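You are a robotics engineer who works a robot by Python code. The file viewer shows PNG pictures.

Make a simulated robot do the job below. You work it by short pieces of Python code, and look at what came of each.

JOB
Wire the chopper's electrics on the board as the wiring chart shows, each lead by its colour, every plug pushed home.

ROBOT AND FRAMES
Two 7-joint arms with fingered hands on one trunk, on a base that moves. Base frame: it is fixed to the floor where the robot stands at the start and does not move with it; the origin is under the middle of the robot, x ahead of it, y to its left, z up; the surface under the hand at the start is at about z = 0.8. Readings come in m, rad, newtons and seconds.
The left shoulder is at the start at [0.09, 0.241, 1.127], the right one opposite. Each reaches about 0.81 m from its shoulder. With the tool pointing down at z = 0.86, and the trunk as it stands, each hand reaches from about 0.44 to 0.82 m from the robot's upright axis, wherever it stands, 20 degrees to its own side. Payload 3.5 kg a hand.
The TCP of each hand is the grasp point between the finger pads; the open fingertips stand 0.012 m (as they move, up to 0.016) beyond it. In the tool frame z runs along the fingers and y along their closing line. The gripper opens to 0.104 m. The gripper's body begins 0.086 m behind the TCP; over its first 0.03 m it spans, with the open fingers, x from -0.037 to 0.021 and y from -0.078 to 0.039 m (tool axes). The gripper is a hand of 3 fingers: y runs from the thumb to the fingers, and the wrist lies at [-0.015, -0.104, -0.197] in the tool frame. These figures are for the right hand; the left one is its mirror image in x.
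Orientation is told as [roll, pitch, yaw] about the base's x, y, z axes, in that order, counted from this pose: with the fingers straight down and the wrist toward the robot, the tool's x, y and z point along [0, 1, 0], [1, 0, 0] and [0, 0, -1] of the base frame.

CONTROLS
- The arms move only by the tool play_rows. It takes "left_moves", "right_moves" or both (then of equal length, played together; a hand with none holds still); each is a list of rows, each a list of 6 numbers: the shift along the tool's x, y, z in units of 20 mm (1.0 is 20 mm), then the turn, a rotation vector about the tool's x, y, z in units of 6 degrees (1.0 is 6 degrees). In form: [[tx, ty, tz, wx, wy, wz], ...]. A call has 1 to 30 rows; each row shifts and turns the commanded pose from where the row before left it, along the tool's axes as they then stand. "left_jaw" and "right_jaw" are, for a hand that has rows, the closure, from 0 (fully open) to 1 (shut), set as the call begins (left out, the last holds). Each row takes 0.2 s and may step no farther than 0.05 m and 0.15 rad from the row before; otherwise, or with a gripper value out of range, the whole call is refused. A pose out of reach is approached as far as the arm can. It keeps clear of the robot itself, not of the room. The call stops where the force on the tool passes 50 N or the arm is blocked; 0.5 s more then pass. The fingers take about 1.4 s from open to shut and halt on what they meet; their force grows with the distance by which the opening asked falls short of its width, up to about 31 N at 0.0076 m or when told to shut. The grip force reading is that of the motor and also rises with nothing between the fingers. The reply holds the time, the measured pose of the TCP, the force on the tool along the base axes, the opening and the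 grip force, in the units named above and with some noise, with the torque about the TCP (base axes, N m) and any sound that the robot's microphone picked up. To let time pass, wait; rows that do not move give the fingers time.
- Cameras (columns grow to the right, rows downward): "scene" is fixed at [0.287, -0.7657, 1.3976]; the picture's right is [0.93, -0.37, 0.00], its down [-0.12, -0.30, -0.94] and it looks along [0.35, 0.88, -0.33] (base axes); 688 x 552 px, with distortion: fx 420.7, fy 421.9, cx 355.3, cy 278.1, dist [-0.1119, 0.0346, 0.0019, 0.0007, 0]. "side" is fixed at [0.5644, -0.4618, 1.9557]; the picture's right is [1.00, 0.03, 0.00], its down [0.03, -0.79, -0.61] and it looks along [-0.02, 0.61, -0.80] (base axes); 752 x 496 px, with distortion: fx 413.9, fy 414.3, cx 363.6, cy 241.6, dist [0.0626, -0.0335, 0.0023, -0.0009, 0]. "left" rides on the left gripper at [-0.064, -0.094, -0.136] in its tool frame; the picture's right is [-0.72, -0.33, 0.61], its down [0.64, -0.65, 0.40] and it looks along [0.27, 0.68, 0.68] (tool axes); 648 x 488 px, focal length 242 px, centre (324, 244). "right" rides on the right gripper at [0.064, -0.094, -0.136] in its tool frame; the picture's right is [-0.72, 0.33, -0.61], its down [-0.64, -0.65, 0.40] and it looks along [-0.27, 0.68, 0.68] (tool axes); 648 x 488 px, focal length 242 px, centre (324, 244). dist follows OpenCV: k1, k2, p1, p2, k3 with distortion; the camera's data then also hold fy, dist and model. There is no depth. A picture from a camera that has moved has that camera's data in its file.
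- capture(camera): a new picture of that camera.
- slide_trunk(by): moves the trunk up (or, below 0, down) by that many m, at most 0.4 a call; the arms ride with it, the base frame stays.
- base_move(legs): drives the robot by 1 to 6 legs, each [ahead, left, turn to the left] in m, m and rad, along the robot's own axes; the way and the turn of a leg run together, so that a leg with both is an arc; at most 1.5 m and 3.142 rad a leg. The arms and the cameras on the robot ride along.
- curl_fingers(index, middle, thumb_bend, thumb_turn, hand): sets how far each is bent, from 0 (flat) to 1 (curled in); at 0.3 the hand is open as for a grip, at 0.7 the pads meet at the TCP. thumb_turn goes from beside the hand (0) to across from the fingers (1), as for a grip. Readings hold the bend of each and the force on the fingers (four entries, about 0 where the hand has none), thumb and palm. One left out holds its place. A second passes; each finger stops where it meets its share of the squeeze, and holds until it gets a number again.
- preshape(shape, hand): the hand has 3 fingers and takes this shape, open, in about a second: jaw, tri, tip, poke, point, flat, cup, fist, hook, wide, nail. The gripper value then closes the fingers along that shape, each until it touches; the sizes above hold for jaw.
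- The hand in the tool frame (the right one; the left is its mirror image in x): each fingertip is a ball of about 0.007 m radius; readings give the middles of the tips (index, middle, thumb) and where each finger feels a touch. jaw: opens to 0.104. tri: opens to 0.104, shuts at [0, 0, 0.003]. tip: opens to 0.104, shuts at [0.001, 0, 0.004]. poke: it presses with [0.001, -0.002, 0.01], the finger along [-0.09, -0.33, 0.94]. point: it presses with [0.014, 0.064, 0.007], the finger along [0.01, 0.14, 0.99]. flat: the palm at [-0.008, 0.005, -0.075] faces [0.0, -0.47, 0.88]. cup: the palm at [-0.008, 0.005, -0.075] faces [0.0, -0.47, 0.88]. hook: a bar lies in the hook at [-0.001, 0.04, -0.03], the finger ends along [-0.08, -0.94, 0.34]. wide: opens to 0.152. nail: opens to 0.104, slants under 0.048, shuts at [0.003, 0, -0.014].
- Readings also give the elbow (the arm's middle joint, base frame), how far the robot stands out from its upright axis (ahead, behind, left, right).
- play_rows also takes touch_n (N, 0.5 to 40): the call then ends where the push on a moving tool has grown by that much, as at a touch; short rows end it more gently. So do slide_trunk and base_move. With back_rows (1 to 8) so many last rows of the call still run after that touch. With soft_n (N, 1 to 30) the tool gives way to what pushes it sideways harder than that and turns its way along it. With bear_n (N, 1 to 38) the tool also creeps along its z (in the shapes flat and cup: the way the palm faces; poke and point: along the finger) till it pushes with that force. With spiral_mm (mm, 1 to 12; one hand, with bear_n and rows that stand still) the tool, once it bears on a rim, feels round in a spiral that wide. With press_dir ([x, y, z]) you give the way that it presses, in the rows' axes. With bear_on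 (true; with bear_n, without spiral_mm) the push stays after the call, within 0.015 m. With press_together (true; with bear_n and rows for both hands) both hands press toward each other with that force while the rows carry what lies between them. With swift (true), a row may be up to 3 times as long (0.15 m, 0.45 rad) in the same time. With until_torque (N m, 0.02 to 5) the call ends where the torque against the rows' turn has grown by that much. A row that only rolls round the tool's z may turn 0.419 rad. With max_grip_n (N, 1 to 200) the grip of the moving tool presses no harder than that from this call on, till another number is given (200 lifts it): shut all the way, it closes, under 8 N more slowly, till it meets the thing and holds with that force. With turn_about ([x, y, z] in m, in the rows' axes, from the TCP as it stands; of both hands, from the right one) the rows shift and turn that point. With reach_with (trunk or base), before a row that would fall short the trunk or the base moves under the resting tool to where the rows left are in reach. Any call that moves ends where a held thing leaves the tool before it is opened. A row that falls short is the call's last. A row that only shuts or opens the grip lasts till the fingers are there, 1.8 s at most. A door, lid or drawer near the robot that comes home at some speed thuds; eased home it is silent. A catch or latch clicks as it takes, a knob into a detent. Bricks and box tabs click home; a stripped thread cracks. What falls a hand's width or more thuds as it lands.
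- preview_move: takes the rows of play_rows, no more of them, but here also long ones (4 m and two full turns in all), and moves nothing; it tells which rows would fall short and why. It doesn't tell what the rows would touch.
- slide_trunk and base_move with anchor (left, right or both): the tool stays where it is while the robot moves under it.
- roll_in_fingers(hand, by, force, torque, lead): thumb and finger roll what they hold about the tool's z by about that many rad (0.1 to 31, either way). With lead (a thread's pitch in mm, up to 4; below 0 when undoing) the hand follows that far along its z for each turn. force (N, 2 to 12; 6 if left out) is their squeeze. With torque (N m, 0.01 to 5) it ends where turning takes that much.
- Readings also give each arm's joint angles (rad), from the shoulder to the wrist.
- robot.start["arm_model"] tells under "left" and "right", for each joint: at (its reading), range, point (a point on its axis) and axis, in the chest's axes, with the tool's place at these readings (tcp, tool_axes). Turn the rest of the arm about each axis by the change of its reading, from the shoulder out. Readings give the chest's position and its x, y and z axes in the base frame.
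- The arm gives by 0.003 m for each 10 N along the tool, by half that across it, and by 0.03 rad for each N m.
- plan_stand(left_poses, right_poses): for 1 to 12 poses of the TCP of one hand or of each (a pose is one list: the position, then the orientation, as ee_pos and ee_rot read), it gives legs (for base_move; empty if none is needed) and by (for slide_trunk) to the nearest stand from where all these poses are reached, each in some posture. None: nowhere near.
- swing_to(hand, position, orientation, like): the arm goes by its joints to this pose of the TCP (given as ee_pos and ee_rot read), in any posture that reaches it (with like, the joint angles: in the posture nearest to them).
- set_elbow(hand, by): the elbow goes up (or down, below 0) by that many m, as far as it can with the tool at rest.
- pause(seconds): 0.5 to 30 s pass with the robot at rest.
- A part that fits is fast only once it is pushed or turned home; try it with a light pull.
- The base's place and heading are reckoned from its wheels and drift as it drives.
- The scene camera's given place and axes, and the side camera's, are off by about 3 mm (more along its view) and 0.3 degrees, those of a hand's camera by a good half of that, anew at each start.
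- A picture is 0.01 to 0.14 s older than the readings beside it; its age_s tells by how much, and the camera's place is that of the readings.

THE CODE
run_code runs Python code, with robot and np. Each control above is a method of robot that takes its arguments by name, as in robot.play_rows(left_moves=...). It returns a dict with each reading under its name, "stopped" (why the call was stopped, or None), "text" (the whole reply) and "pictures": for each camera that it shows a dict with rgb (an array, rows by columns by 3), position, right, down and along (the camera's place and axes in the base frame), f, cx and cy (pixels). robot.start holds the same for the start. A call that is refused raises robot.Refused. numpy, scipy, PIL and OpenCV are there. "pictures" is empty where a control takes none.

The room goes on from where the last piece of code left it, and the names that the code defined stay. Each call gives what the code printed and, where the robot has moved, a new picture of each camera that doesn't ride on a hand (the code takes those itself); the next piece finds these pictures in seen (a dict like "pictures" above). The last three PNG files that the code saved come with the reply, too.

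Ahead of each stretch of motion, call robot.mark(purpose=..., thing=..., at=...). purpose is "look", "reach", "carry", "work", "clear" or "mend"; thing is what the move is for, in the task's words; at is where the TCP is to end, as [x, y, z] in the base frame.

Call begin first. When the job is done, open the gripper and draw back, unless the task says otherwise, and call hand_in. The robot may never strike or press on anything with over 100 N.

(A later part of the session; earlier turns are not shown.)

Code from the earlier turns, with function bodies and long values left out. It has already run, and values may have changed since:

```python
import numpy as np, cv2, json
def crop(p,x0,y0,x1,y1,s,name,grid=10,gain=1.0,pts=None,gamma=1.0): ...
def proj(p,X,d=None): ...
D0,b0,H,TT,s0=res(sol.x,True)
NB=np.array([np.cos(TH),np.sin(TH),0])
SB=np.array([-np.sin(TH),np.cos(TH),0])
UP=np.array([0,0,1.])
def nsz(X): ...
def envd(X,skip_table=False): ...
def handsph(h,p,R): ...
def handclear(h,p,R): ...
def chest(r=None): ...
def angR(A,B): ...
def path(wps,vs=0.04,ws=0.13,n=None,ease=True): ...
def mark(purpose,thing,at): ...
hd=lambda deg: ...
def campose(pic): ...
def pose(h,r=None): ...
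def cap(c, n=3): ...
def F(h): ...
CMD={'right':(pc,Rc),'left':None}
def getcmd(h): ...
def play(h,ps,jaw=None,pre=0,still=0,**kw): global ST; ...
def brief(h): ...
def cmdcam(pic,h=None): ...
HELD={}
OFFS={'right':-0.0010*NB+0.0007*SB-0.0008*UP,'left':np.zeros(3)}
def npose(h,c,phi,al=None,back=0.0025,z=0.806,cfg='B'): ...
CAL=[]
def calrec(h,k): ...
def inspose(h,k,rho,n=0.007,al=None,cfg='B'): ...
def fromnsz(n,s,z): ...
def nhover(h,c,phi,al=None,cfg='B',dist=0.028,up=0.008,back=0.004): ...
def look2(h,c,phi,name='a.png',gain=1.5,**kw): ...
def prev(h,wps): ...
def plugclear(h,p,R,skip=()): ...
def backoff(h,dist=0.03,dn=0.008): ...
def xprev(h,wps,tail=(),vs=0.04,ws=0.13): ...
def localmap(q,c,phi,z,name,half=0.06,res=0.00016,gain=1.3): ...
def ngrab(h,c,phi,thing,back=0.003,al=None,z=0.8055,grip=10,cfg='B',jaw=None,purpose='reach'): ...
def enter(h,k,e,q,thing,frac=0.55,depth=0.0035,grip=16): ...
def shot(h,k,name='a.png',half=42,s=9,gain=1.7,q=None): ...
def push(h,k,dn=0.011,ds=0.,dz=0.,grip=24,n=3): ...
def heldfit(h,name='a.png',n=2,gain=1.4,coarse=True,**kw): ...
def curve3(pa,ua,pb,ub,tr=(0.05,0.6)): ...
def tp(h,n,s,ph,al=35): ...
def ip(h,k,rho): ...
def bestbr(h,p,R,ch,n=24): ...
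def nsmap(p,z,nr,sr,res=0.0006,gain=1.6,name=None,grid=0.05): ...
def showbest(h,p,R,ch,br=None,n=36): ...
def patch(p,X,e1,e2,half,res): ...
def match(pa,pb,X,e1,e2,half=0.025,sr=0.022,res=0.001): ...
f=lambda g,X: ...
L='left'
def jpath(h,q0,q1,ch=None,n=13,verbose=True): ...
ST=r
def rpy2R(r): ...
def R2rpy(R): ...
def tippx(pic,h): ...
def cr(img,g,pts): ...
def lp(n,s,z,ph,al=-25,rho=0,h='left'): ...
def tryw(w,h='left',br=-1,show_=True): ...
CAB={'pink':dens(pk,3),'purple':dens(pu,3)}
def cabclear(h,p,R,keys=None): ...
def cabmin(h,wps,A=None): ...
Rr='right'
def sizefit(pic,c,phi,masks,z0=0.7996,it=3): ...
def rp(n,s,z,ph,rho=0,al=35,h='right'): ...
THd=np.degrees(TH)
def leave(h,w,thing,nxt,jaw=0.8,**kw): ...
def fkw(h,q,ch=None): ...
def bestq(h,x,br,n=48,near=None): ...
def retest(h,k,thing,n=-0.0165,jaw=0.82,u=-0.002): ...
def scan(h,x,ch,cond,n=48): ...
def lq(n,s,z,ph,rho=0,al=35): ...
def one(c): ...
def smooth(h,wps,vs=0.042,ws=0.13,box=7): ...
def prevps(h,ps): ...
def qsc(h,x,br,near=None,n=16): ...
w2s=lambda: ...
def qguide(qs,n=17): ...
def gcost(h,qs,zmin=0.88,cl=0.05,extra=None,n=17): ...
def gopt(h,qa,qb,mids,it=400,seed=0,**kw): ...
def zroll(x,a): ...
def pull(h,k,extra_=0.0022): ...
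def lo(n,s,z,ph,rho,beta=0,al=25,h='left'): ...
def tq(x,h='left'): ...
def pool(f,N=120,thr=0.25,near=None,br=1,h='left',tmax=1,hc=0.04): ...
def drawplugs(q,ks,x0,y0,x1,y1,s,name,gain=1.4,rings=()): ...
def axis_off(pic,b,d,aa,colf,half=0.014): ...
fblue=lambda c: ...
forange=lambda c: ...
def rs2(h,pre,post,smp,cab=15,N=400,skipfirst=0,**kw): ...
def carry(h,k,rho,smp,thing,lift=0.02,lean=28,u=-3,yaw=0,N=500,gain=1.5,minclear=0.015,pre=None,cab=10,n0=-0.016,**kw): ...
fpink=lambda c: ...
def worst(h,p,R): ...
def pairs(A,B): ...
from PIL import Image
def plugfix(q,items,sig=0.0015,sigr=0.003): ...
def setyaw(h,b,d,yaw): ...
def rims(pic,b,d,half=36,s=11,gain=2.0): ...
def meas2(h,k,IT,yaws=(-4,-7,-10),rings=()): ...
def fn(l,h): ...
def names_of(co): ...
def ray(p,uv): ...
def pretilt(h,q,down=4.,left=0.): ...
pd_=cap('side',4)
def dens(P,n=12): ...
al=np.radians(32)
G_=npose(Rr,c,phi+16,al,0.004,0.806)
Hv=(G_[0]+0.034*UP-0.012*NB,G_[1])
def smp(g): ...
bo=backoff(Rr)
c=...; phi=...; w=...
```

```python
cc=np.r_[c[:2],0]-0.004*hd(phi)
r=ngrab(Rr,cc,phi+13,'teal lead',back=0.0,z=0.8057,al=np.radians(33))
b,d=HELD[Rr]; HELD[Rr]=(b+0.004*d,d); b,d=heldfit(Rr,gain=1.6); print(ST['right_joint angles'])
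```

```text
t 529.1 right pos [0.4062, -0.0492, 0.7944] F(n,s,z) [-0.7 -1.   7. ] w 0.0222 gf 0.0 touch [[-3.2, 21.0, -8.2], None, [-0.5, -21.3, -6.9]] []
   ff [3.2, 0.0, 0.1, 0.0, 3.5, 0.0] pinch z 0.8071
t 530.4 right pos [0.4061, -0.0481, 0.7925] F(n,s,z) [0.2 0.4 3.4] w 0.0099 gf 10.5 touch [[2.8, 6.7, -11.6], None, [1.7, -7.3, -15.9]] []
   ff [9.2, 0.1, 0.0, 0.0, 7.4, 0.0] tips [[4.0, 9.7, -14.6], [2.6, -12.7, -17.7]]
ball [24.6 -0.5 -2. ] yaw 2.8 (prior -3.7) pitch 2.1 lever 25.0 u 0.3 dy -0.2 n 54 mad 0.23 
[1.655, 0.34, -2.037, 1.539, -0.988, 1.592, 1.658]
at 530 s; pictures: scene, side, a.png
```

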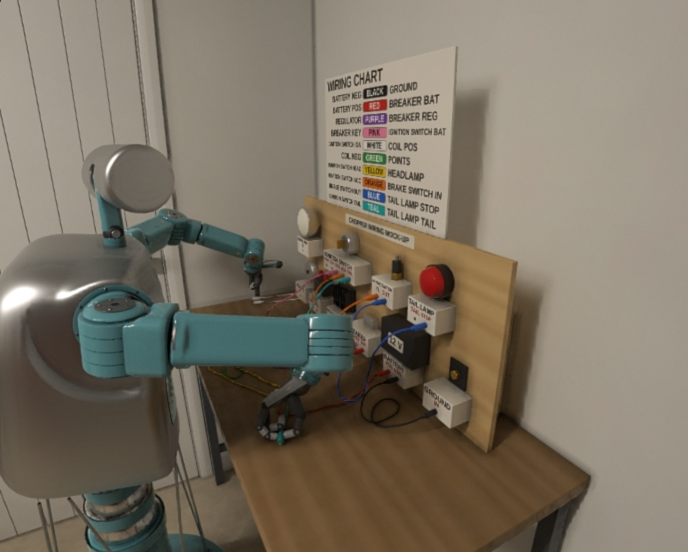

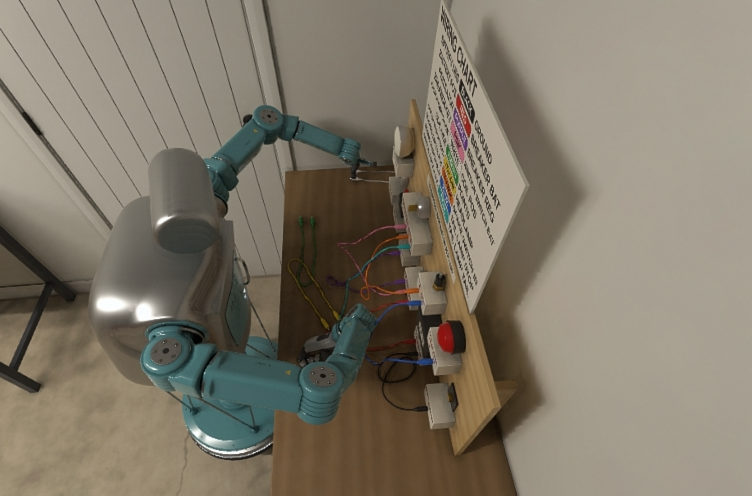

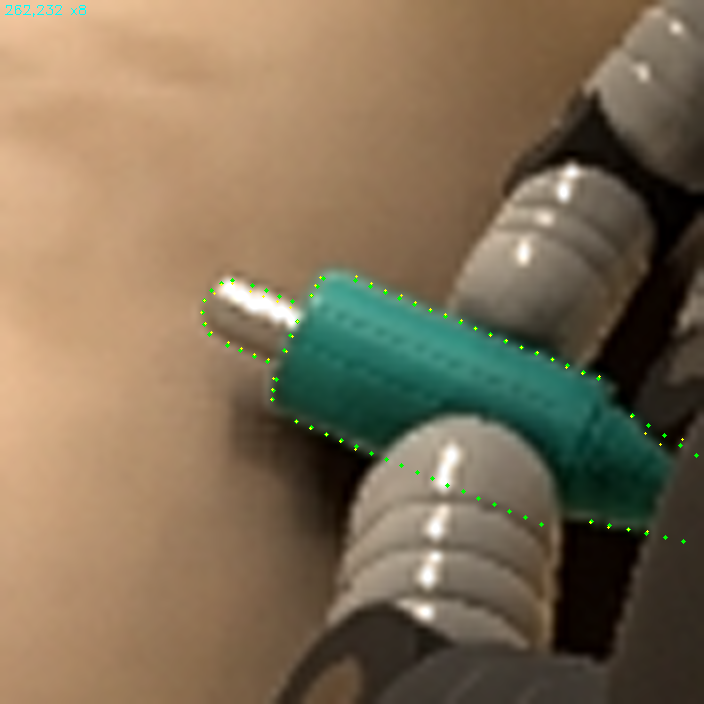

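```python
def smp(g):
    return [rp(g.uniform(-.33,-.26),g.uniform(-.08,.03),g.uniform(.92,1.02),g.uniform(-85,-50),g.uniform(-10,30),33),
            rp(g.uniform(-.2,-.13),g.uniform(-.08,-.03),g.uniform(1.04,1.1),g.uniform(-35,-5),g.uniform(-28,5),33)]
p0,R0=getcmd(Rr); pre=[(p0+0.018*UP,R0),(p0+0.05*UP-0.022*NB,R0)]; tealcab=CAB.pop('teal')
m_=carry(Rr,'t_tail',-24,smp,'teal lead',lean=30,cab=8,n0=-0.018,u=-2,pre=pre,minclear=0.008)
```

```text
at home: hc 8.3 pc 6.5 {'pink': 173, 'purple': 314, 'blue': 15, 'orange': 67} start {'pink': 145, 'purple': 220, 'blue': 0, 'orange': 55} post {'pink': 168, 'purple': 313, 'blue': 14, 'orange': 75}
60 keep off the loops
try 1 rows 20 [([-0.328, -0.069, 0.928], [-72.0, -8.0]), ([-0.181, -0.056, 1.081], [-18.0, -16.0])]
clear 33 7 cables -31
t 534.9 right pos [0.6699, -0.0764, 1.0267] F(n,s,z) [-0.4  0.9 -0.4] w 0.0068 gf 4.5 touch [[2.2, 4.6, -11.2], None, [2.6, -7.3, -13.5]] []
[2.323, 0.145, -2.325, 1.646, -1.808, 1.813, -0.239]
holes {'t_tail': [0.0, 0.0]} true-cmd [ 1.5  1.  -0.3]
ball [25.   1.5  0.8] yaw 6.3 (prior -1.8) pitch 1.7 lever 26.4 u -3.5 dy 1.2 n 57 mad 0.12 
ball-hole [-13.1  -3.6   2.5] axis s,z deg [-5.3  3.9]
at 535 s; pictures: scene, side, a.png
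```

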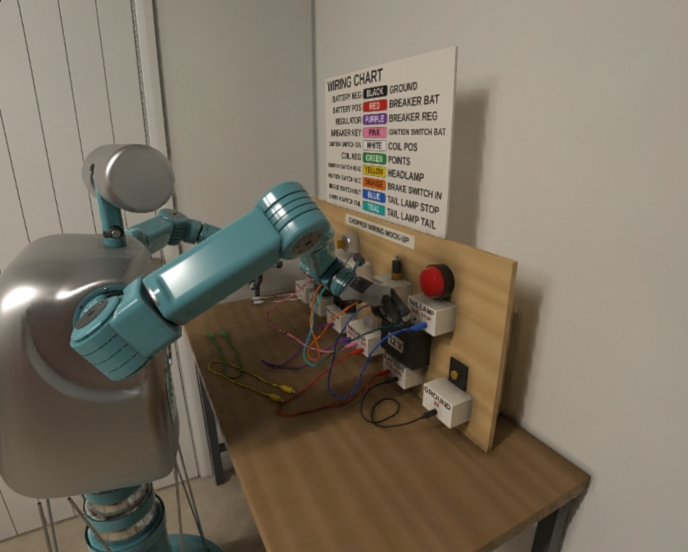

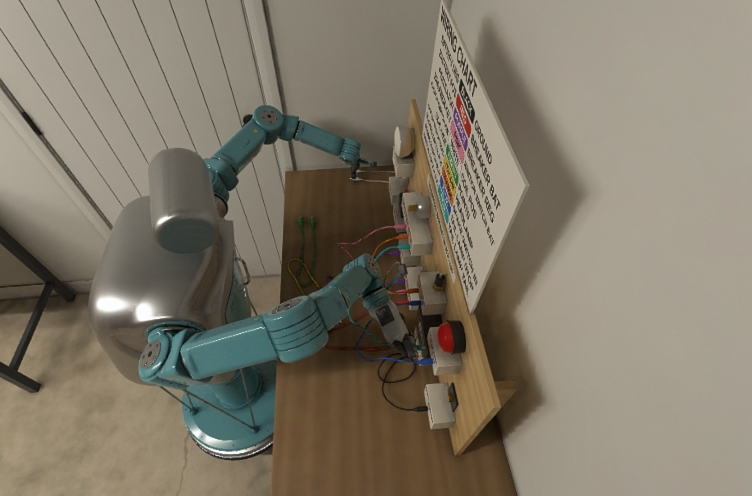

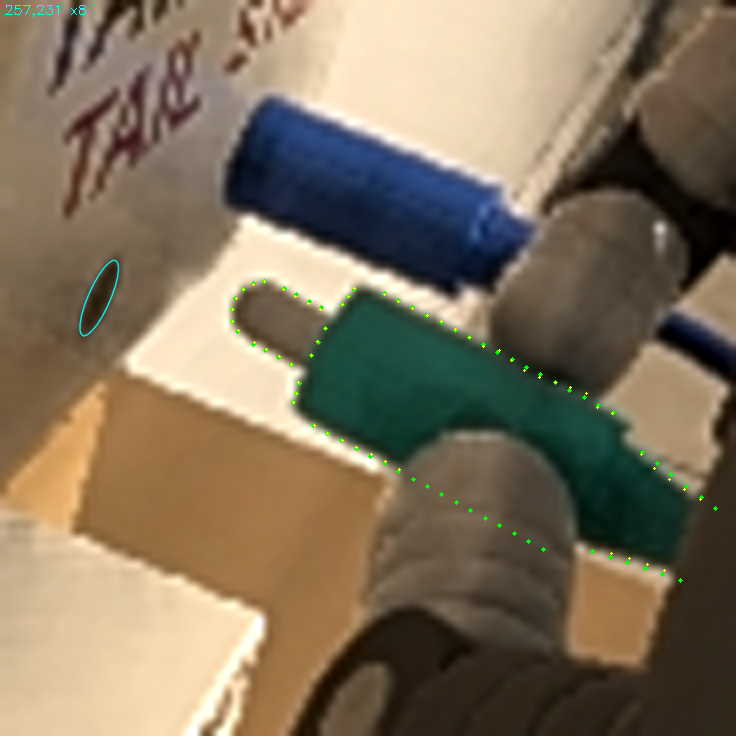

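```python
e,q,o=m_; b,d=HELD[Rr]; p,Rt=campose(q); ims=[]
for yw in(9,5,1,-3):
    bb,dd=setyaw(Rr,b,d,yw); print(yw,(bb*1e3).round(1),((nsz(p+Rt@bb)-nsz(H['t_tail']))[0]*1e3).round(1),np.degrees(np.array([SB,UP])@Rt@dd).round(1)); ims.append(rims(q,bb,dd,s=8))
Image.fromarray(np.vstack([np.hstack(ims[:2]),np.hstack(ims[2:])])).save('a.png')
print(nsz(q['position']),[ (k,proj(q,H[k])[0].round(0)) for k in('b_out','b_in','t_stop','bat_neg','bat_pos','ground')])
drawplugs(q,['b_out','b_in','t_stop','bat_neg','bat_pos','ground'],130,200,430,488,3,'b.png',rings=['t_tail'])
x=plugfix(q,[('t_stop','blue',[0.006,0.010,0.014,0.018]),('b_out','blue',[0.006,0.010,0.014,0.018])])
```

```text
9 [24.4  2.8  2.8] [-12.6  -5.6   1.3] [-9.5  1.2]
5 [25.2  0.9 -0.1] [-13.3  -2.7   3.1] [-3.4  5.2]
1 [26.  -1.  -2.7] [-14.    0.1   4.7] [2.7 9. ]
-3 [26.7 -2.8 -5.2] [-14.6   2.8   6.3] [ 8.7 12.6]
[[-0.04664606  0.0784896   1.12298616]] [('b_out', array([ 78., 451.])), ('b_in', array([-266.,  780.])), ('t_stop', array([288., 250.])), ('bat_neg', array([191., 491.])), ('bat_pos', array([149., 564.])), ('ground', array([270., 353.]))]
t_stop [2.46 2.9  2.8  2.6 ] nrm s,z [-0.45  0.89] dist 0.201
b_out [-0.05  0.51  1.04  1.71] nrm s,z [-0.96  0.28] dist 0.099
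cam shift s,z mm [ 0.29 -1.81] rot deg 0.09 res [-0.8  0.2  0.2 -1.2  0.5]
at 535 s; pictures: a.png, b.png
```

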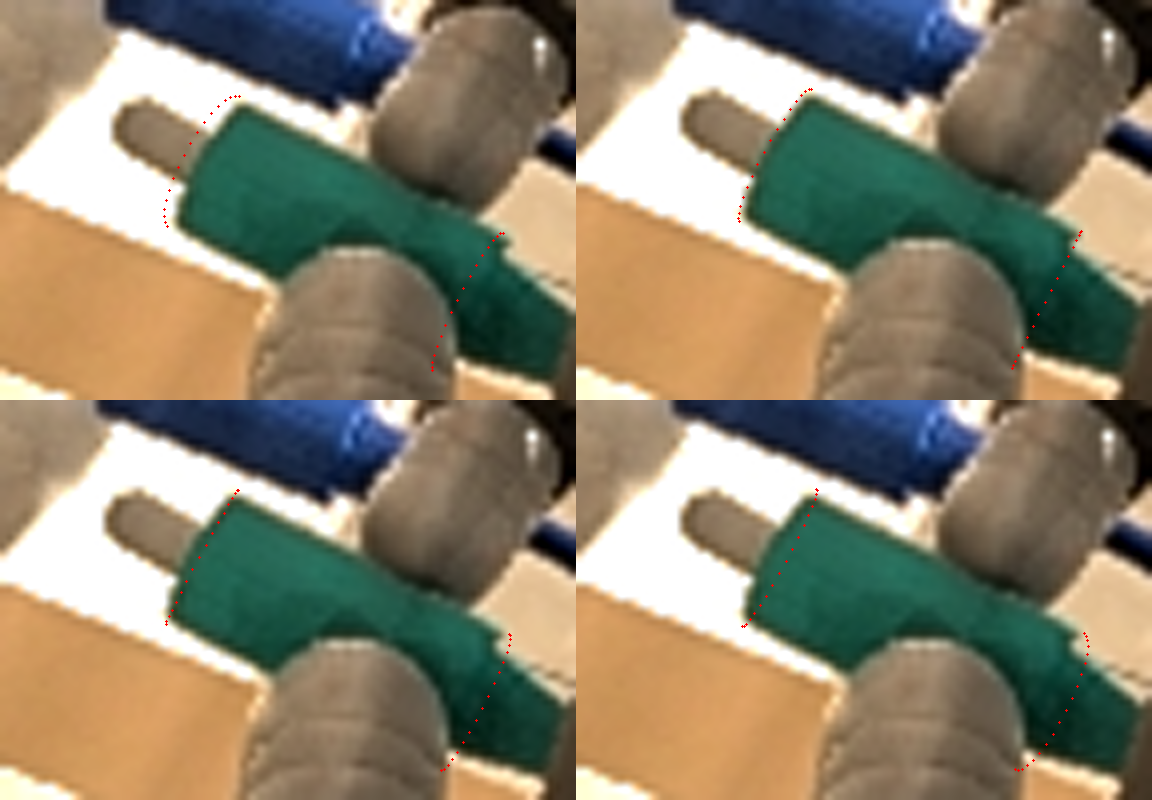

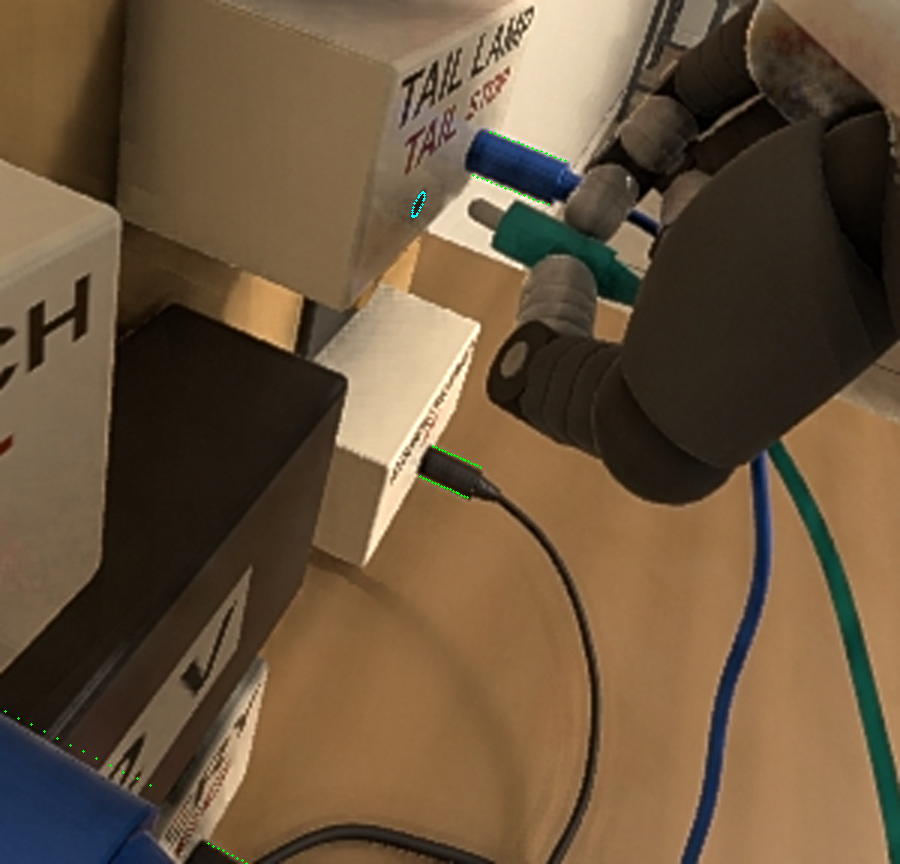

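```python
def go_in(h,k,q,thing,yaw=None,down=0.,left=0.,de=(0,0,0),frac=0.95,dn0=0.0145):
    b,d=HELD[h]
    if yaw is not None: HELD[h]=setyaw(h,b,d,yaw); b,d=HELD[h]
    p,Rt=campose(q); e=(nsz(p+Rt@b)-nsz(H[k]))[0]+np.array(de)*1e-3; print('e',(e*1e3).round(1),np.degrees(np.array([SB,UP])@Rt@d).round(1))
    HELD[h]=pretilt(h,q,down,left); r=enter(h,k,e,q,thing,frac=frac,grip=14,depth=0.003); HELD[h]=(b,d)
    if r is None: return False
    calrec(h,k); f=F(h); im=[shot(h,k,None,half=40,s=7)]; ok=False; c_=CAL[-1]
    if -7.5<f[0]<0.8 and np.hypot(f[1],f[2])<2.5:
        ok=push(h,k,dn0+0.0005*(f[0]+2.5),0.0003*f[1],0.0003*f[2],grip=30,n=4)
        if ok: ok=pull(h,k,0.003); print('held',ok)
        im.append(shot(h,k,None,half=40,s=7))
    Image.fromarray(np.hstack(im)).save('a.png'); return ok
ok=go_in(Rr,'t_tail',q,'teal lead',yaw=4.5,down=1.0,left=-2.5)
```

```text
e [-13.4  -2.3   3.3] [-2.6  5.6]
clear 2.8 7.5 every row is in reach
t 536.8 right pos [0.6809, -0.0722, 1.0263] F(n,s,z) [-2.9 -1.2  0.3] w 0.0064 gf 10.3 touch [[3.6, 4.3, -11.2], None, [2.3, -8.0, -14.0]] []
   ff [6.7, 0.1, 0.0, 0.0, 6.6, 0.0]
{'h': 'right', 'k': 't_tail', 'cmd': array([-24.9,   2.6,   3.4]), 'meas': array([-27.1,   2.7,   4.3]), 'F': array([-2.9, -1.2,  0.3])}
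t 538.2 right pos [0.6887, -0.0721, 1.0258] F(n,s,z) [-16.4   0.9  -1.5] w 0.0055 gf 30.4 touch [[2.5, 5.1, -8.8], None, [2.5, -7.0, -11.0]] ['heard: snap']
{'h': 'right', 'k': 't_tail', 'cmd': array([-10.6,   1. ,   3.1]), 'meas': array([-17.4,   1.2,   4.2]), 'F': array([-16.4,   0.9,  -1.5])}
t 539.0 right pos [0.6893, -0.0718, 1.0256] F(n,s,z) [ 2.4 -1.3 -0.1] w 0.0055 gf 14.8 touch [[3.9, 4.8, -9.7], None, [2.3, -6.6, -12.1]] []
{'h': 'right', 'k': 't_tail', 'cmd': array([-19.5,   1.5,   3. ]), 'meas': array([-18.7,   2.7,   3. ]), 'F': array([ 2.4, -1.3, -0.1])}
held True
at 539 s; pictures: scene, side, a.png
```

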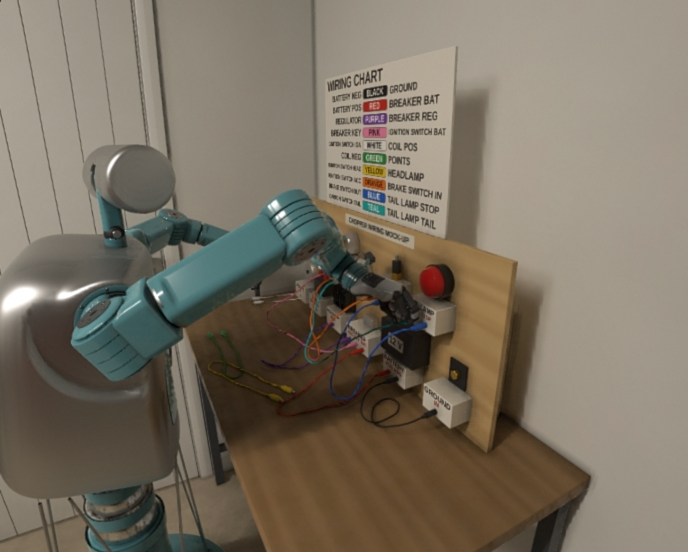

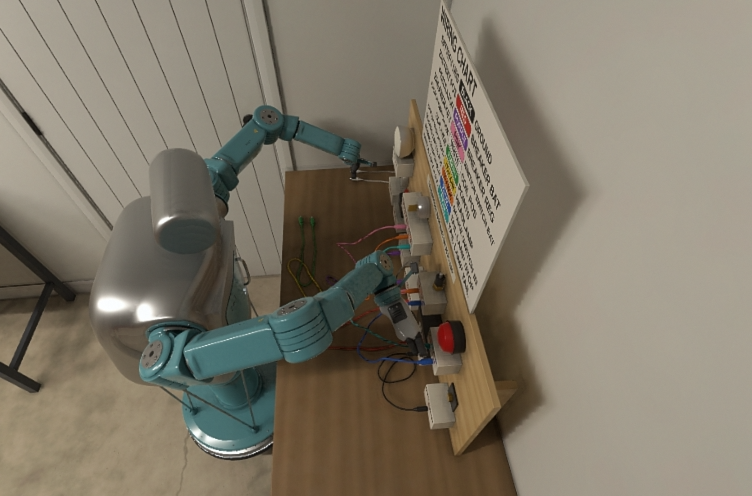

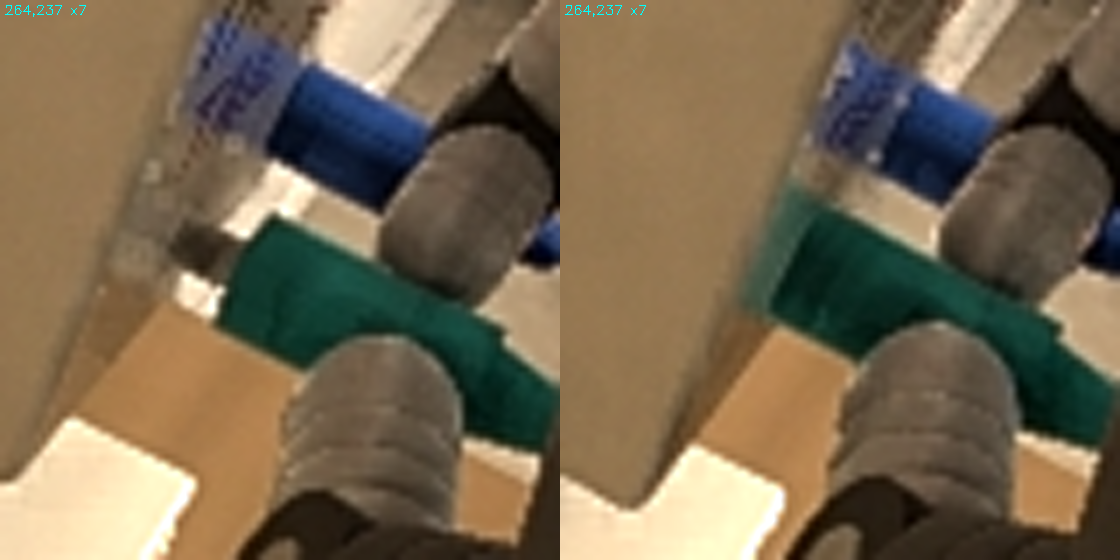

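```python
p0,R0=getcmd(Rr); bo=(p0-0.03*R0[:,2]-0.012*NB,R0); print(worst(Rr,*bo),plugclear(Rr,*bo),cabclear(Rr,*bo))
best_=[]
for n_,s_,z_,ph,rho in[(n_,s_,z_,ph,rho) for n_ in(-0.3,-0.22) for s_ in(-0.3,-0.38) for z_ in(0.92,1.0) for ph in(-20,10,40) for rho in(20,50,80)]:
    P_=rp(n_,s_,z_,ph,rho,35); sc,q_=qsc(Rr,P_,1,near=np.array(ST['right_joint angles']),n=10)
    if sc>0.3: best_.append((round(sc,2),n_,s_,z_,ph,rho,q_.round(1).tolist()))
for b_ in sorted(best_,reverse=True)[:12]: print(b_)
```

```text
[(0, 27.8, [-0.043, 0.09, 1.149]), (12, 35.9, [-0.043, -0.074, 1.075]), (15, 38.4, [-0.046, -0.077, 1.085])] 0.026848211444762946 {'pink': 187, 'purple': 337, 'blue': 37, 'orange': 87}
(np.float64(0.84), -0.22, -0.3, 0.92, 40, 50, [1.3, 1.7, -1.3, 1.7, -1.1, 1.1, -2.0])
(np.float64(0.8), -0.22, -0.38, 0.92, 10, 80, [0.7, 1.7, -1.0, 1.3, -0.4, 1.2, -2.0])
(np.float64(0.79), -0.22, -0.3, 0.92, 10, 80, [1.4, 1.8, -1.5, 1.7, -0.7, 1.0, -1.7])
(np.float64(0.76), -0.22, -0.3, 1.0, 40, 50, [1.0, 1.8, -0.8, 1.8, -1.0, 1.2, -1.9])
(np.float64(0.71), -0.22, -0.3, 1.0, 10, 80, [1.2, 1.9, -1.2, 1.7, -0.6, 1.1, -1.5])
(np.float64(0.7), -0.22, -0.38, 1.0, 10, 80, [0.6, 1.8, -0.8, 1.3, -0.4, 1.3, -1.8])
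(np.float64(0.7), -0.22, -0.38, 0.92, 10, 50, [1.3, 1.9, -1.4, 1.7, -1.2, 0.9, -1.6])
(np.float64(0.66), -0.22, -0.38, 0.92, 40, 20, [1.4, 1.9, -1.5, 1.9, -1.4, 0.7, -2.1])
(np.float64(0.66), -0.3, -0.38, 0.92, 10, 80, [1.1, 1.9, -1.5, 1.5, -0.4, 1.2, -2.1])
(np.float64(0.64), -0.22, -0.38, 0.92, -20, 80, [1.4, 1.9, -1.6, 1.8, -0.7, 0.7, -1.4])
(np.float64(0.63), -0.22, -0.38, 1.0, 10, 50, [1.1, 1.9, -1.0, 1.7, -1.1, 1.1, -1.5])
(np.float64(0.62), -0.3, -0.38, 0.92, 40, 50, [1.1, 1.9, -1.3, 1.6, -0.8, 1.1, -2.4])
at 539 s; pictures: none, as the robot has not moved
```

```python
def smp(g): return [rp(g.uniform(-.2,-.13),g.uniform(-.2,-.12),g.uniform(1.05,1.12),g.uniform(-20,10),g.uniform(0,35),35)]
w=rs2(Rr,[bo],[rp(-0.24,-0.31,0.97,10,60,35)],smp,cab=20,N=200,minclear=0.012,skip=('t_tail',))
if w:
    ps=path([getcmd(Rr)]+w); mark('clear','teal lead',w[-1][0]); r=play(Rr,ps,jaw=0.80,pre=1,max_grip_n=10); brief(Rr); print(ST['right_joint angles'],nsz(ST['right_elbow']))
pd_=cap('side',4); ps_=cap('scene',4)
crop(ps_,180,220,470,450,3,'a.png',gain=1.6,grid=20); crop(pd_,270,140,470,410,4,'b.png',gain=1.6,grid=20)
```

```text
60 keep off the loops
try 1 rows 15 [([-0.129, -0.151, 1.055], [9.0, 24.0])]
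t 543.5 right pos [0.4937, -0.3275, 0.9659] F(n,s,z) [-0.  -0.2  0.9] w 0.021 gf 0.0 touch None []
[2.555, 2.028, -2.065, 1.958, -1.433, 1.478, -1.246] [[-0.61309834 -0.3660712   1.0486    ]]
at 543 s; pictures: scene, side, a.png, b.png
```

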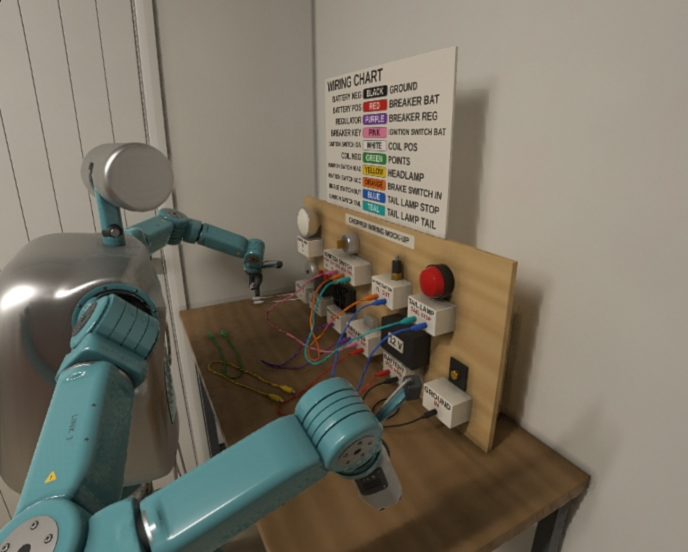

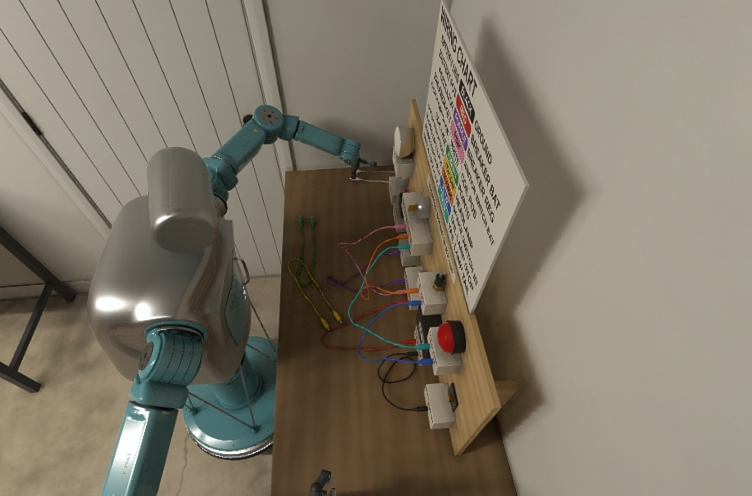

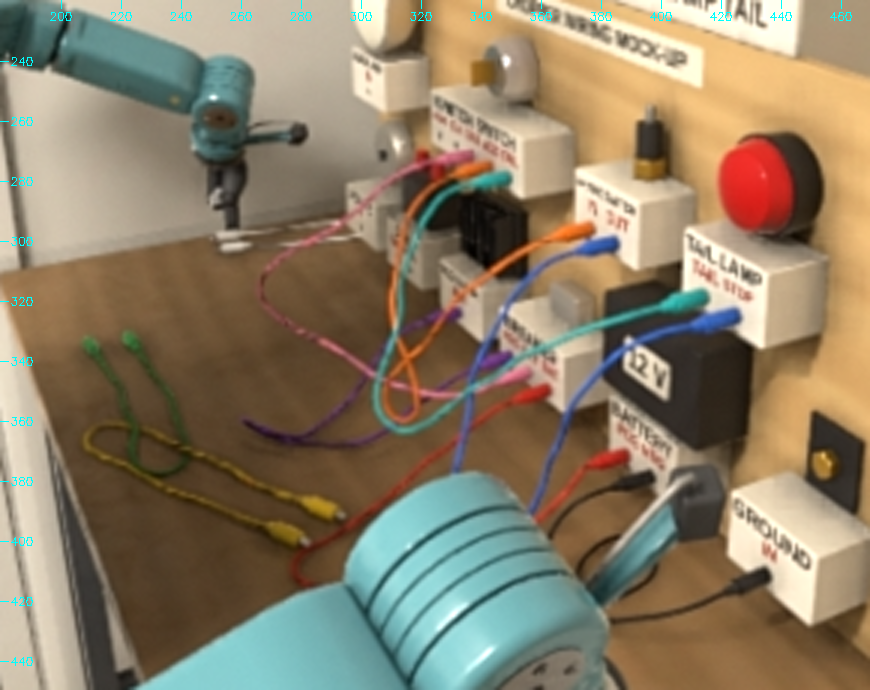

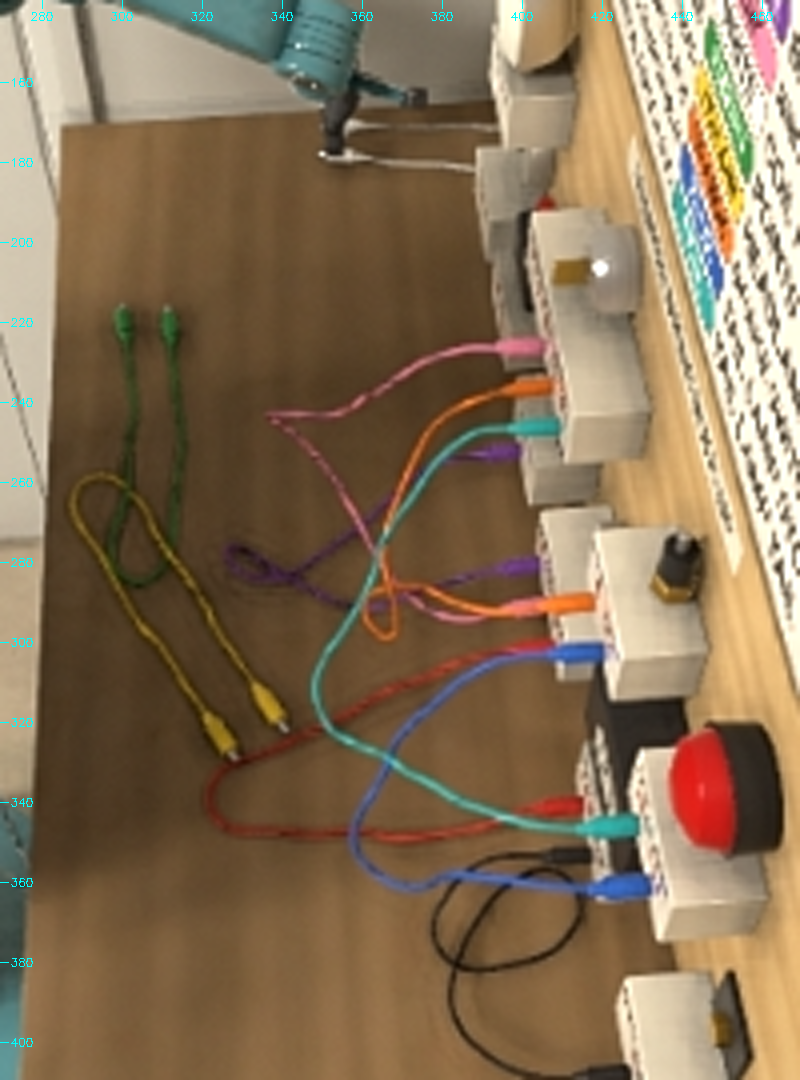

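```python
S_=lambda P:[(180+x_/3-.33,220+y_/3-.33) for x_,y_ in P]; D_=lambda P:[(270+x_/4-.4,140+y_/4-.4) for x_,y_ in P]
tl=curve3(pd_,D_([(470,435),(420,480),(375,565),(330,650),(315,695),(330,740),(390,765),(460,805),(530,825)]),ps_,S_([(480,183),(440,195),(410,240),(400,310),(382,370),(380,410),(400,430),(440,415),(490,375),(560,340),(620,318),(670,303)]),tr=(0.8,1.5))
pk=curve3(pd_,D_([(440,355),(380,390),(340,412),(270,414),(310,445),(350,505),(390,570),(420,610),(460,618)]),ps_,S_([(440,160),(400,172),(350,210),(290,255),(262,290),(275,320),(330,345),(380,378),(440,395),(500,380)]),tr=(0.8,1.5))
print(nsz(tl).round(3).tolist()); print(nsz(pk).round(3).tolist())
pl=cap(L,4); q=cmdcam(pl); q['position']=q['position']+np.array([0,0,OFFS[L][2]])
c=fromnsz(-0.119,0.746,0)[:2]; phi=175+THd; localmap(q,c,phi,0.806,'a.png',half=0.07,res=0.00017); print(brief(L), ST['left_joint angles'])
```

```text
[[-0.062, 0.233, 1.027], [-0.095, 0.243, 0.962], [-0.136, 0.144, 1.009], [-0.171, 0.047, 1.074], [-0.182, 0.097, 0.922], [-0.176, -0.043, 1.137], [-0.136, 0.025, 0.957], [-0.099, -0.029, 1.008], [-0.061, -0.053, 1.028]]
[[-0.074, 0.31, 1.023], [-0.12, 0.292, 1.008], [-0.149, 0.283, 0.997], [-0.201, 0.341, 0.925], [-0.171, 0.342, 0.878], [-0.151, 0.149, 1.076], [-0.117, 0.231, 0.86], [-0.098, 0.192, 0.863], [-0.068, 0.183, 0.863]]
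t 543.5 left pos [0.4903, 0.7279, 0.8304] F(n,s,z) [-0.1  0.2 -0.7] w 0.0203 gf 0.0 touch None []
None [1.916, 1.129, -2.176, 1.349, -2.065, 1.278, -1.321]
at 543 s; pictures: a.png
```

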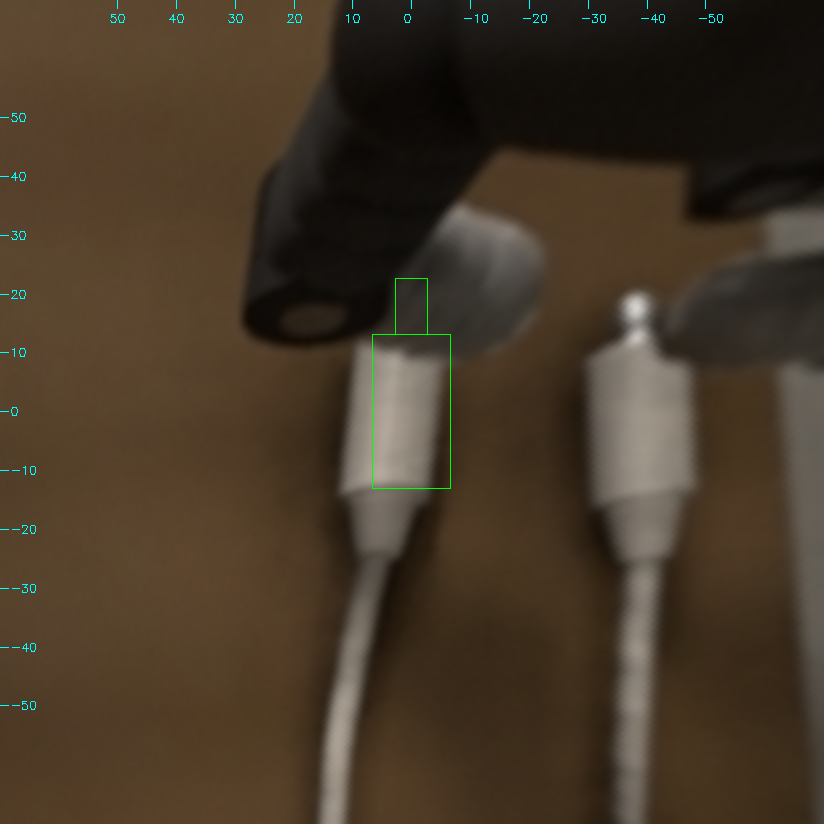

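```python
CAB['teal']=dens([(-0.04,0.228,1.032),(-0.065,0.23,1.025),(-0.10,0.22,0.98),(-0.14,0.19,0.92),(-0.175,0.14,0.89),(-0.182,0.097,0.905),(-0.165,0.055,0.935),(-0.136,0.025,0.957),(-0.099,-0.029,1.008),(-0.061,-0.053,1.028)])
CAB['pink']=dens([(-0.04,0.3,1.034),(-0.074,0.305,1.023),(-0.12,0.31,0.99),(-0.16,0.32,0.96),(-0.201,0.341,0.925),(-0.175,0.31,0.90),(-0.15,0.27,0.88),(-0.117,0.231,0.86),(-0.098,0.192,0.863),(-0.06,0.183,0.863)])
ch=chest(); print(ch[0],CMD[L] and CMD[L][0],pose(L)[0],pl['position'],q['position'])
phs=(-40,-20,0,20,40,60,80,100,120)
print('pick +',phs)
for n_,s_ in((-0.1,0.5),(-0.16,0.48),(-0.12,0.6),(-0.18,0.62),(-0.14,0.68),(-0.2,0.7)):
    row_=[]
    for ph in phs:
        h_,P_=tp(L,n_,s_,ph,28); X,r_=handsph(L,*P_); hc=(envd(X,True)-r_).min(); row_.append('%5.2f(%3d,%3d)'%(qsc(L,P_,1,n=12)[0],hc*1e3,min(cabclear(L,*P_).values())))
    print((n_,s_),' '.join(row_))
phs=(120,140,160,180,200,220)
print('put down rev, hand heading',phs)
for al in(-3,-20):
  for n_,s_ in((-0.1,0.5),(-0.16,0.48),(-0.12,0.6),(-0.18,0.62)):
    row_=[]
    for ph in phs:
        h_,P_=tp(L,n_,s_,ph,al); X,r_=handsph(L,*P_); hc=(envd(X,True)-r_).min(); sc,q_=qsc(L,P_,1,n=12); row_.append('%5.2f(%3d,%3d,%4.1f)'%(sc,hc*1e3,min(cabclear(L,*P_).values()),q_[6] if q_ is not None else 0))
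    print(al,(n_,s_),' '.join(row_))
```

```text
[0.1176 0.0861 1.1392] [0.48916012 0.72457408 0.83211165] [0.48993623 0.72723306 0.83169298] [0.5587 0.6319 0.9644] [0.55796236 0.62893146 0.96337577]
pick + (-40, -20, 0, 20, 40, 60, 80, 100, 120)
(-0.1, 0.5)  0.03( 76, 71)  0.09( 89, 56)  0.25( 89, 13)  0.35( 59, -8)  0.30( 34, -2)  0.20( 13, 25) -0.17(-15, 48) -1.00(-51, 73) -1.00(-68, 98)
(-0.16, 0.48) -1.00(134, 48)  0.11(147, 27)  0.23(144, 24)  0.29(113,-11)  0.24( 88,-39)  0.22( 65,-18)  0.21( 44, 19)  0.02(  8, 57) -0.15(-13, 83)
(-0.12, 0.6)  0.17( 94,164)  0.10(108,151)  0.20(105,108)  0.29( 75, 80)  0.21( 49, 81)  0.27( 32,103) -0.01(  4,123) -1.00(-31,158) -1.00(-53,196)
(-0.18, 0.62)  0.22(148,188) -1.00(164,166)  0.22(163,145)  0.29(132,103)  0.13(104, 85)  0.14( 83,100)  0.18( 61,137)  0.18( 28,173)  0.01(  6,215)
(-0.14, 0.68)  0.39( 97,243)  0.10(104,226)  0.26(111,189)  0.36( 94,157)  0.31( 67,149)  0.24( 47,170)  0.15( 24,195) -1.00(-11,229) -1.00(-33,273)
(-0.2, 0.7)  0.41( 77,270)  0.09( 84,247)  0.15( 91,225)  0.30( 97,184)  0.31(106,164)  0.22(102,171)  0.28( 79,203)  0.34( 48,249) -0.02( 28,292)
put down rev, hand heading (120, 140, 160, 180, 200, 220)
-3 (-0.1, 0.5) -0.26(-26,134,-0.0) -0.14(-11,127, 0.2)  0.05( 11,122, 0.3)  0.31( 43,120, 1.6)  0.59( 64,122, 1.8)  0.63( 58,128, 2.4)
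-3 (-0.16, 0.48)  0.12( 21,111,-0.4)  0.28( 40,111, 1.2)  0.50( 68,112, 1.3)  0.52(102,115, 1.6)  0.53(124,115, 2.1)  0.52(118,116, 2.5)
-3 (-0.12, 0.6) -1.00( -6,235, 0.0) -1.00( 19,228, 0.0)  0.18( 54,224, 0.9)  0.50( 78,222, 1.3)  0.56( 84,222, 1.7)  0.59( 78,228, 2.1)
-3 (-0.18, 0.62)  0.32( 53,244,-0.4)  0.41( 80,242, 0.6)  0.43( 76,239, 0.8)  0.34( 66,240, 1.4)  0.39( 69,244, 0.3)  0.44( 84,251, 1.0)
-20 (-0.1, 0.5) -0.07( -3,141,-0.3)  0.16( 25,134,-0.2)  0.45( 60,128, 0.9)  0.61( 83,121, 1.5)  0.72( 74,120, 1.9)  0.63( 67,120, 2.4)
-20 (-0.16, 0.48)  0.34( 48,128, 0.5)  0.61( 81,121, 0.8)  0.44(119,115, 1.3)  0.59(143,110, 1.6)  0.68(134,106, 2.0)  0.56(127,105, 2.4)
-20 (-0.12, 0.6) -1.00( 33,243, 0.0)  0.20( 68,236, 0.4)  0.56( 77,229, 0.8)  0.58( 86,223, 1.3)  0.54( 94,221, 1.7)  0.63( 87,222, 2.1)
-20 (-0.18, 0.62)  0.34( 63,260, 0.1)  0.40( 60,251, 0.3)  0.34( 57,244, 0.9)  0.32( 66,240, 1.3)  0.48( 87,238, 0.4)  0.53(114,236, 1.9)
at 543 s; pictures: none, as the robot has not moved
```

```python
d_=hd(phi); lf=np.array([-d_[1],d_[0],0]); cw=np.r_[c[:2],0]-0.0014*d_+0.0032*lf+np.array([0.0003,0.001,0]); phw=phi-5.7; print(nsz(cw),phw-THd)
localmap(q,cw-np.array([0.0003,0.001,0]),phw,0.806,'b.png',half=0.04,res=0.00012)
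G_=npose(L,cw,phw-180,np.radians(-3),-0.002,0.8048); print((nsz(G_[0])-nsz(getcmd(L)[0]))*1e3,angR(G_[1],getcmd(L)[1]),worst(L,*G_),prev(L,[G_])[1])
X,r_=handsph(L,*G_); print(np.sort(envd(X,True)-r_)[:3])
```

```text
[[-0.11747037  0.74364866  0.        ]] 169.3
[[  2.09167366  -2.37241391 -41.16162697]] 0.047123889803846575 [(12, 0.2, [-0.109, 0.769, 0.808]), (11, 0.3, [-0.12, 0.721, 0.808]), (9, 1.4, [-0.123, 0.712, 0.81])] every row is in reach
[0.04361838 0.04957501 0.05014185]
at 543 s; pictures: scene, side, b.png
```

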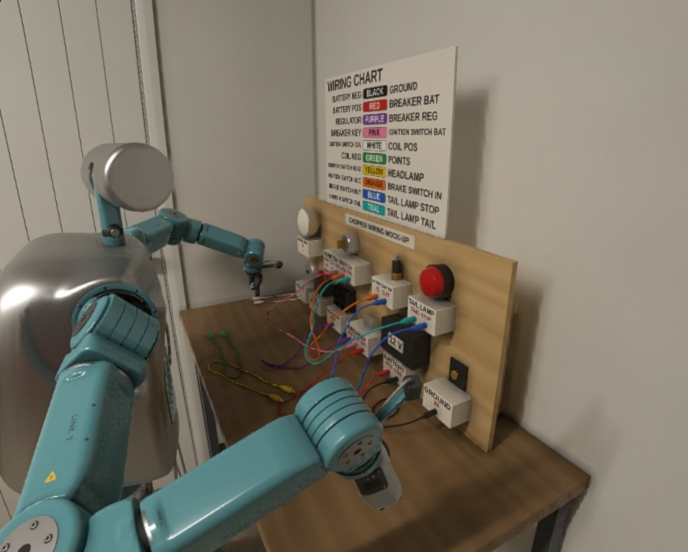

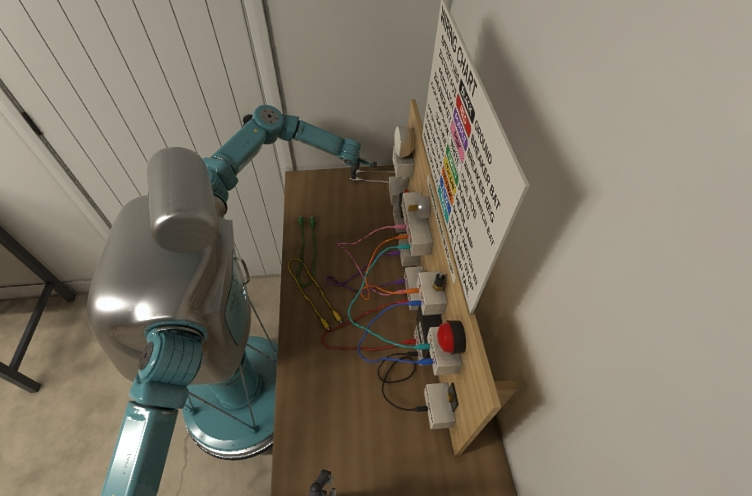

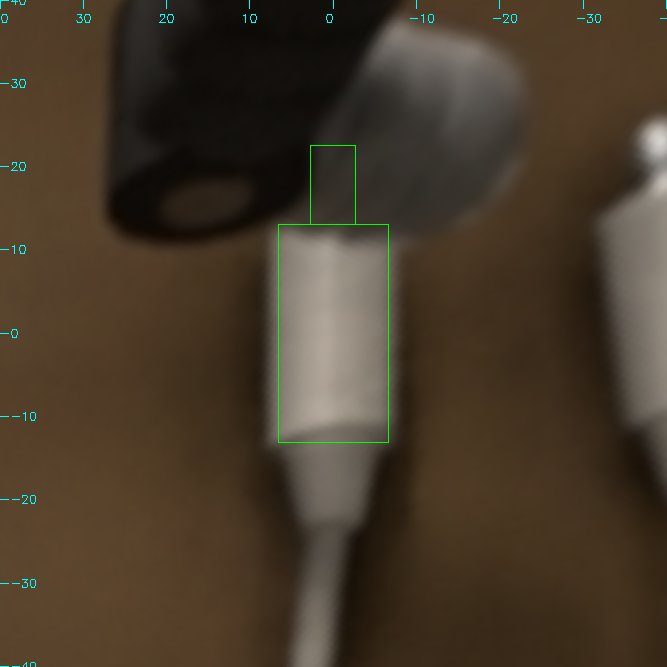

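```python
r=ngrab(L,cw,phw-180,'white lead',back=-0.002,al=np.radians(-3),z=0.8052,grip=12)
pl=cap(L,3); crop(pl,270,215,400,335,7,'a.png',gain=1.3,grid=20); print(ST['left_joint angles'])
```

```text
t 544.8 left pos [0.4919, 0.7235, 0.7927] F(n,s,z) [-0.4 -0.3  2.1] w 0.0208 gf 0.1 touch [[-6.1, 14.5, -7.3], None, None] []
   ff [2.4, 0.1, 0.0, 0.0, 0.0, 0.0] pinch z 0.8069
t 546.1 left pos [0.492, 0.7234, 0.7923] F(n,s,z) [-0.9  0.6  4.2] w 0.0094 gf 12.1 touch [[-3.9, 8.2, -11.6], None, [-2.9, -6.6, -16.2]] []
   ff [12.5, 0.0, 0.0, 0.0, 8.4, 0.0] tips [[-4.3, 9.5, -15.1], [-3.3, -12.4, -15.3]]
[1.792, 1.108, -2.135, 1.316, -2.11, 1.19, -1.304]
at 546 s; pictures: scene, side, a.png
```

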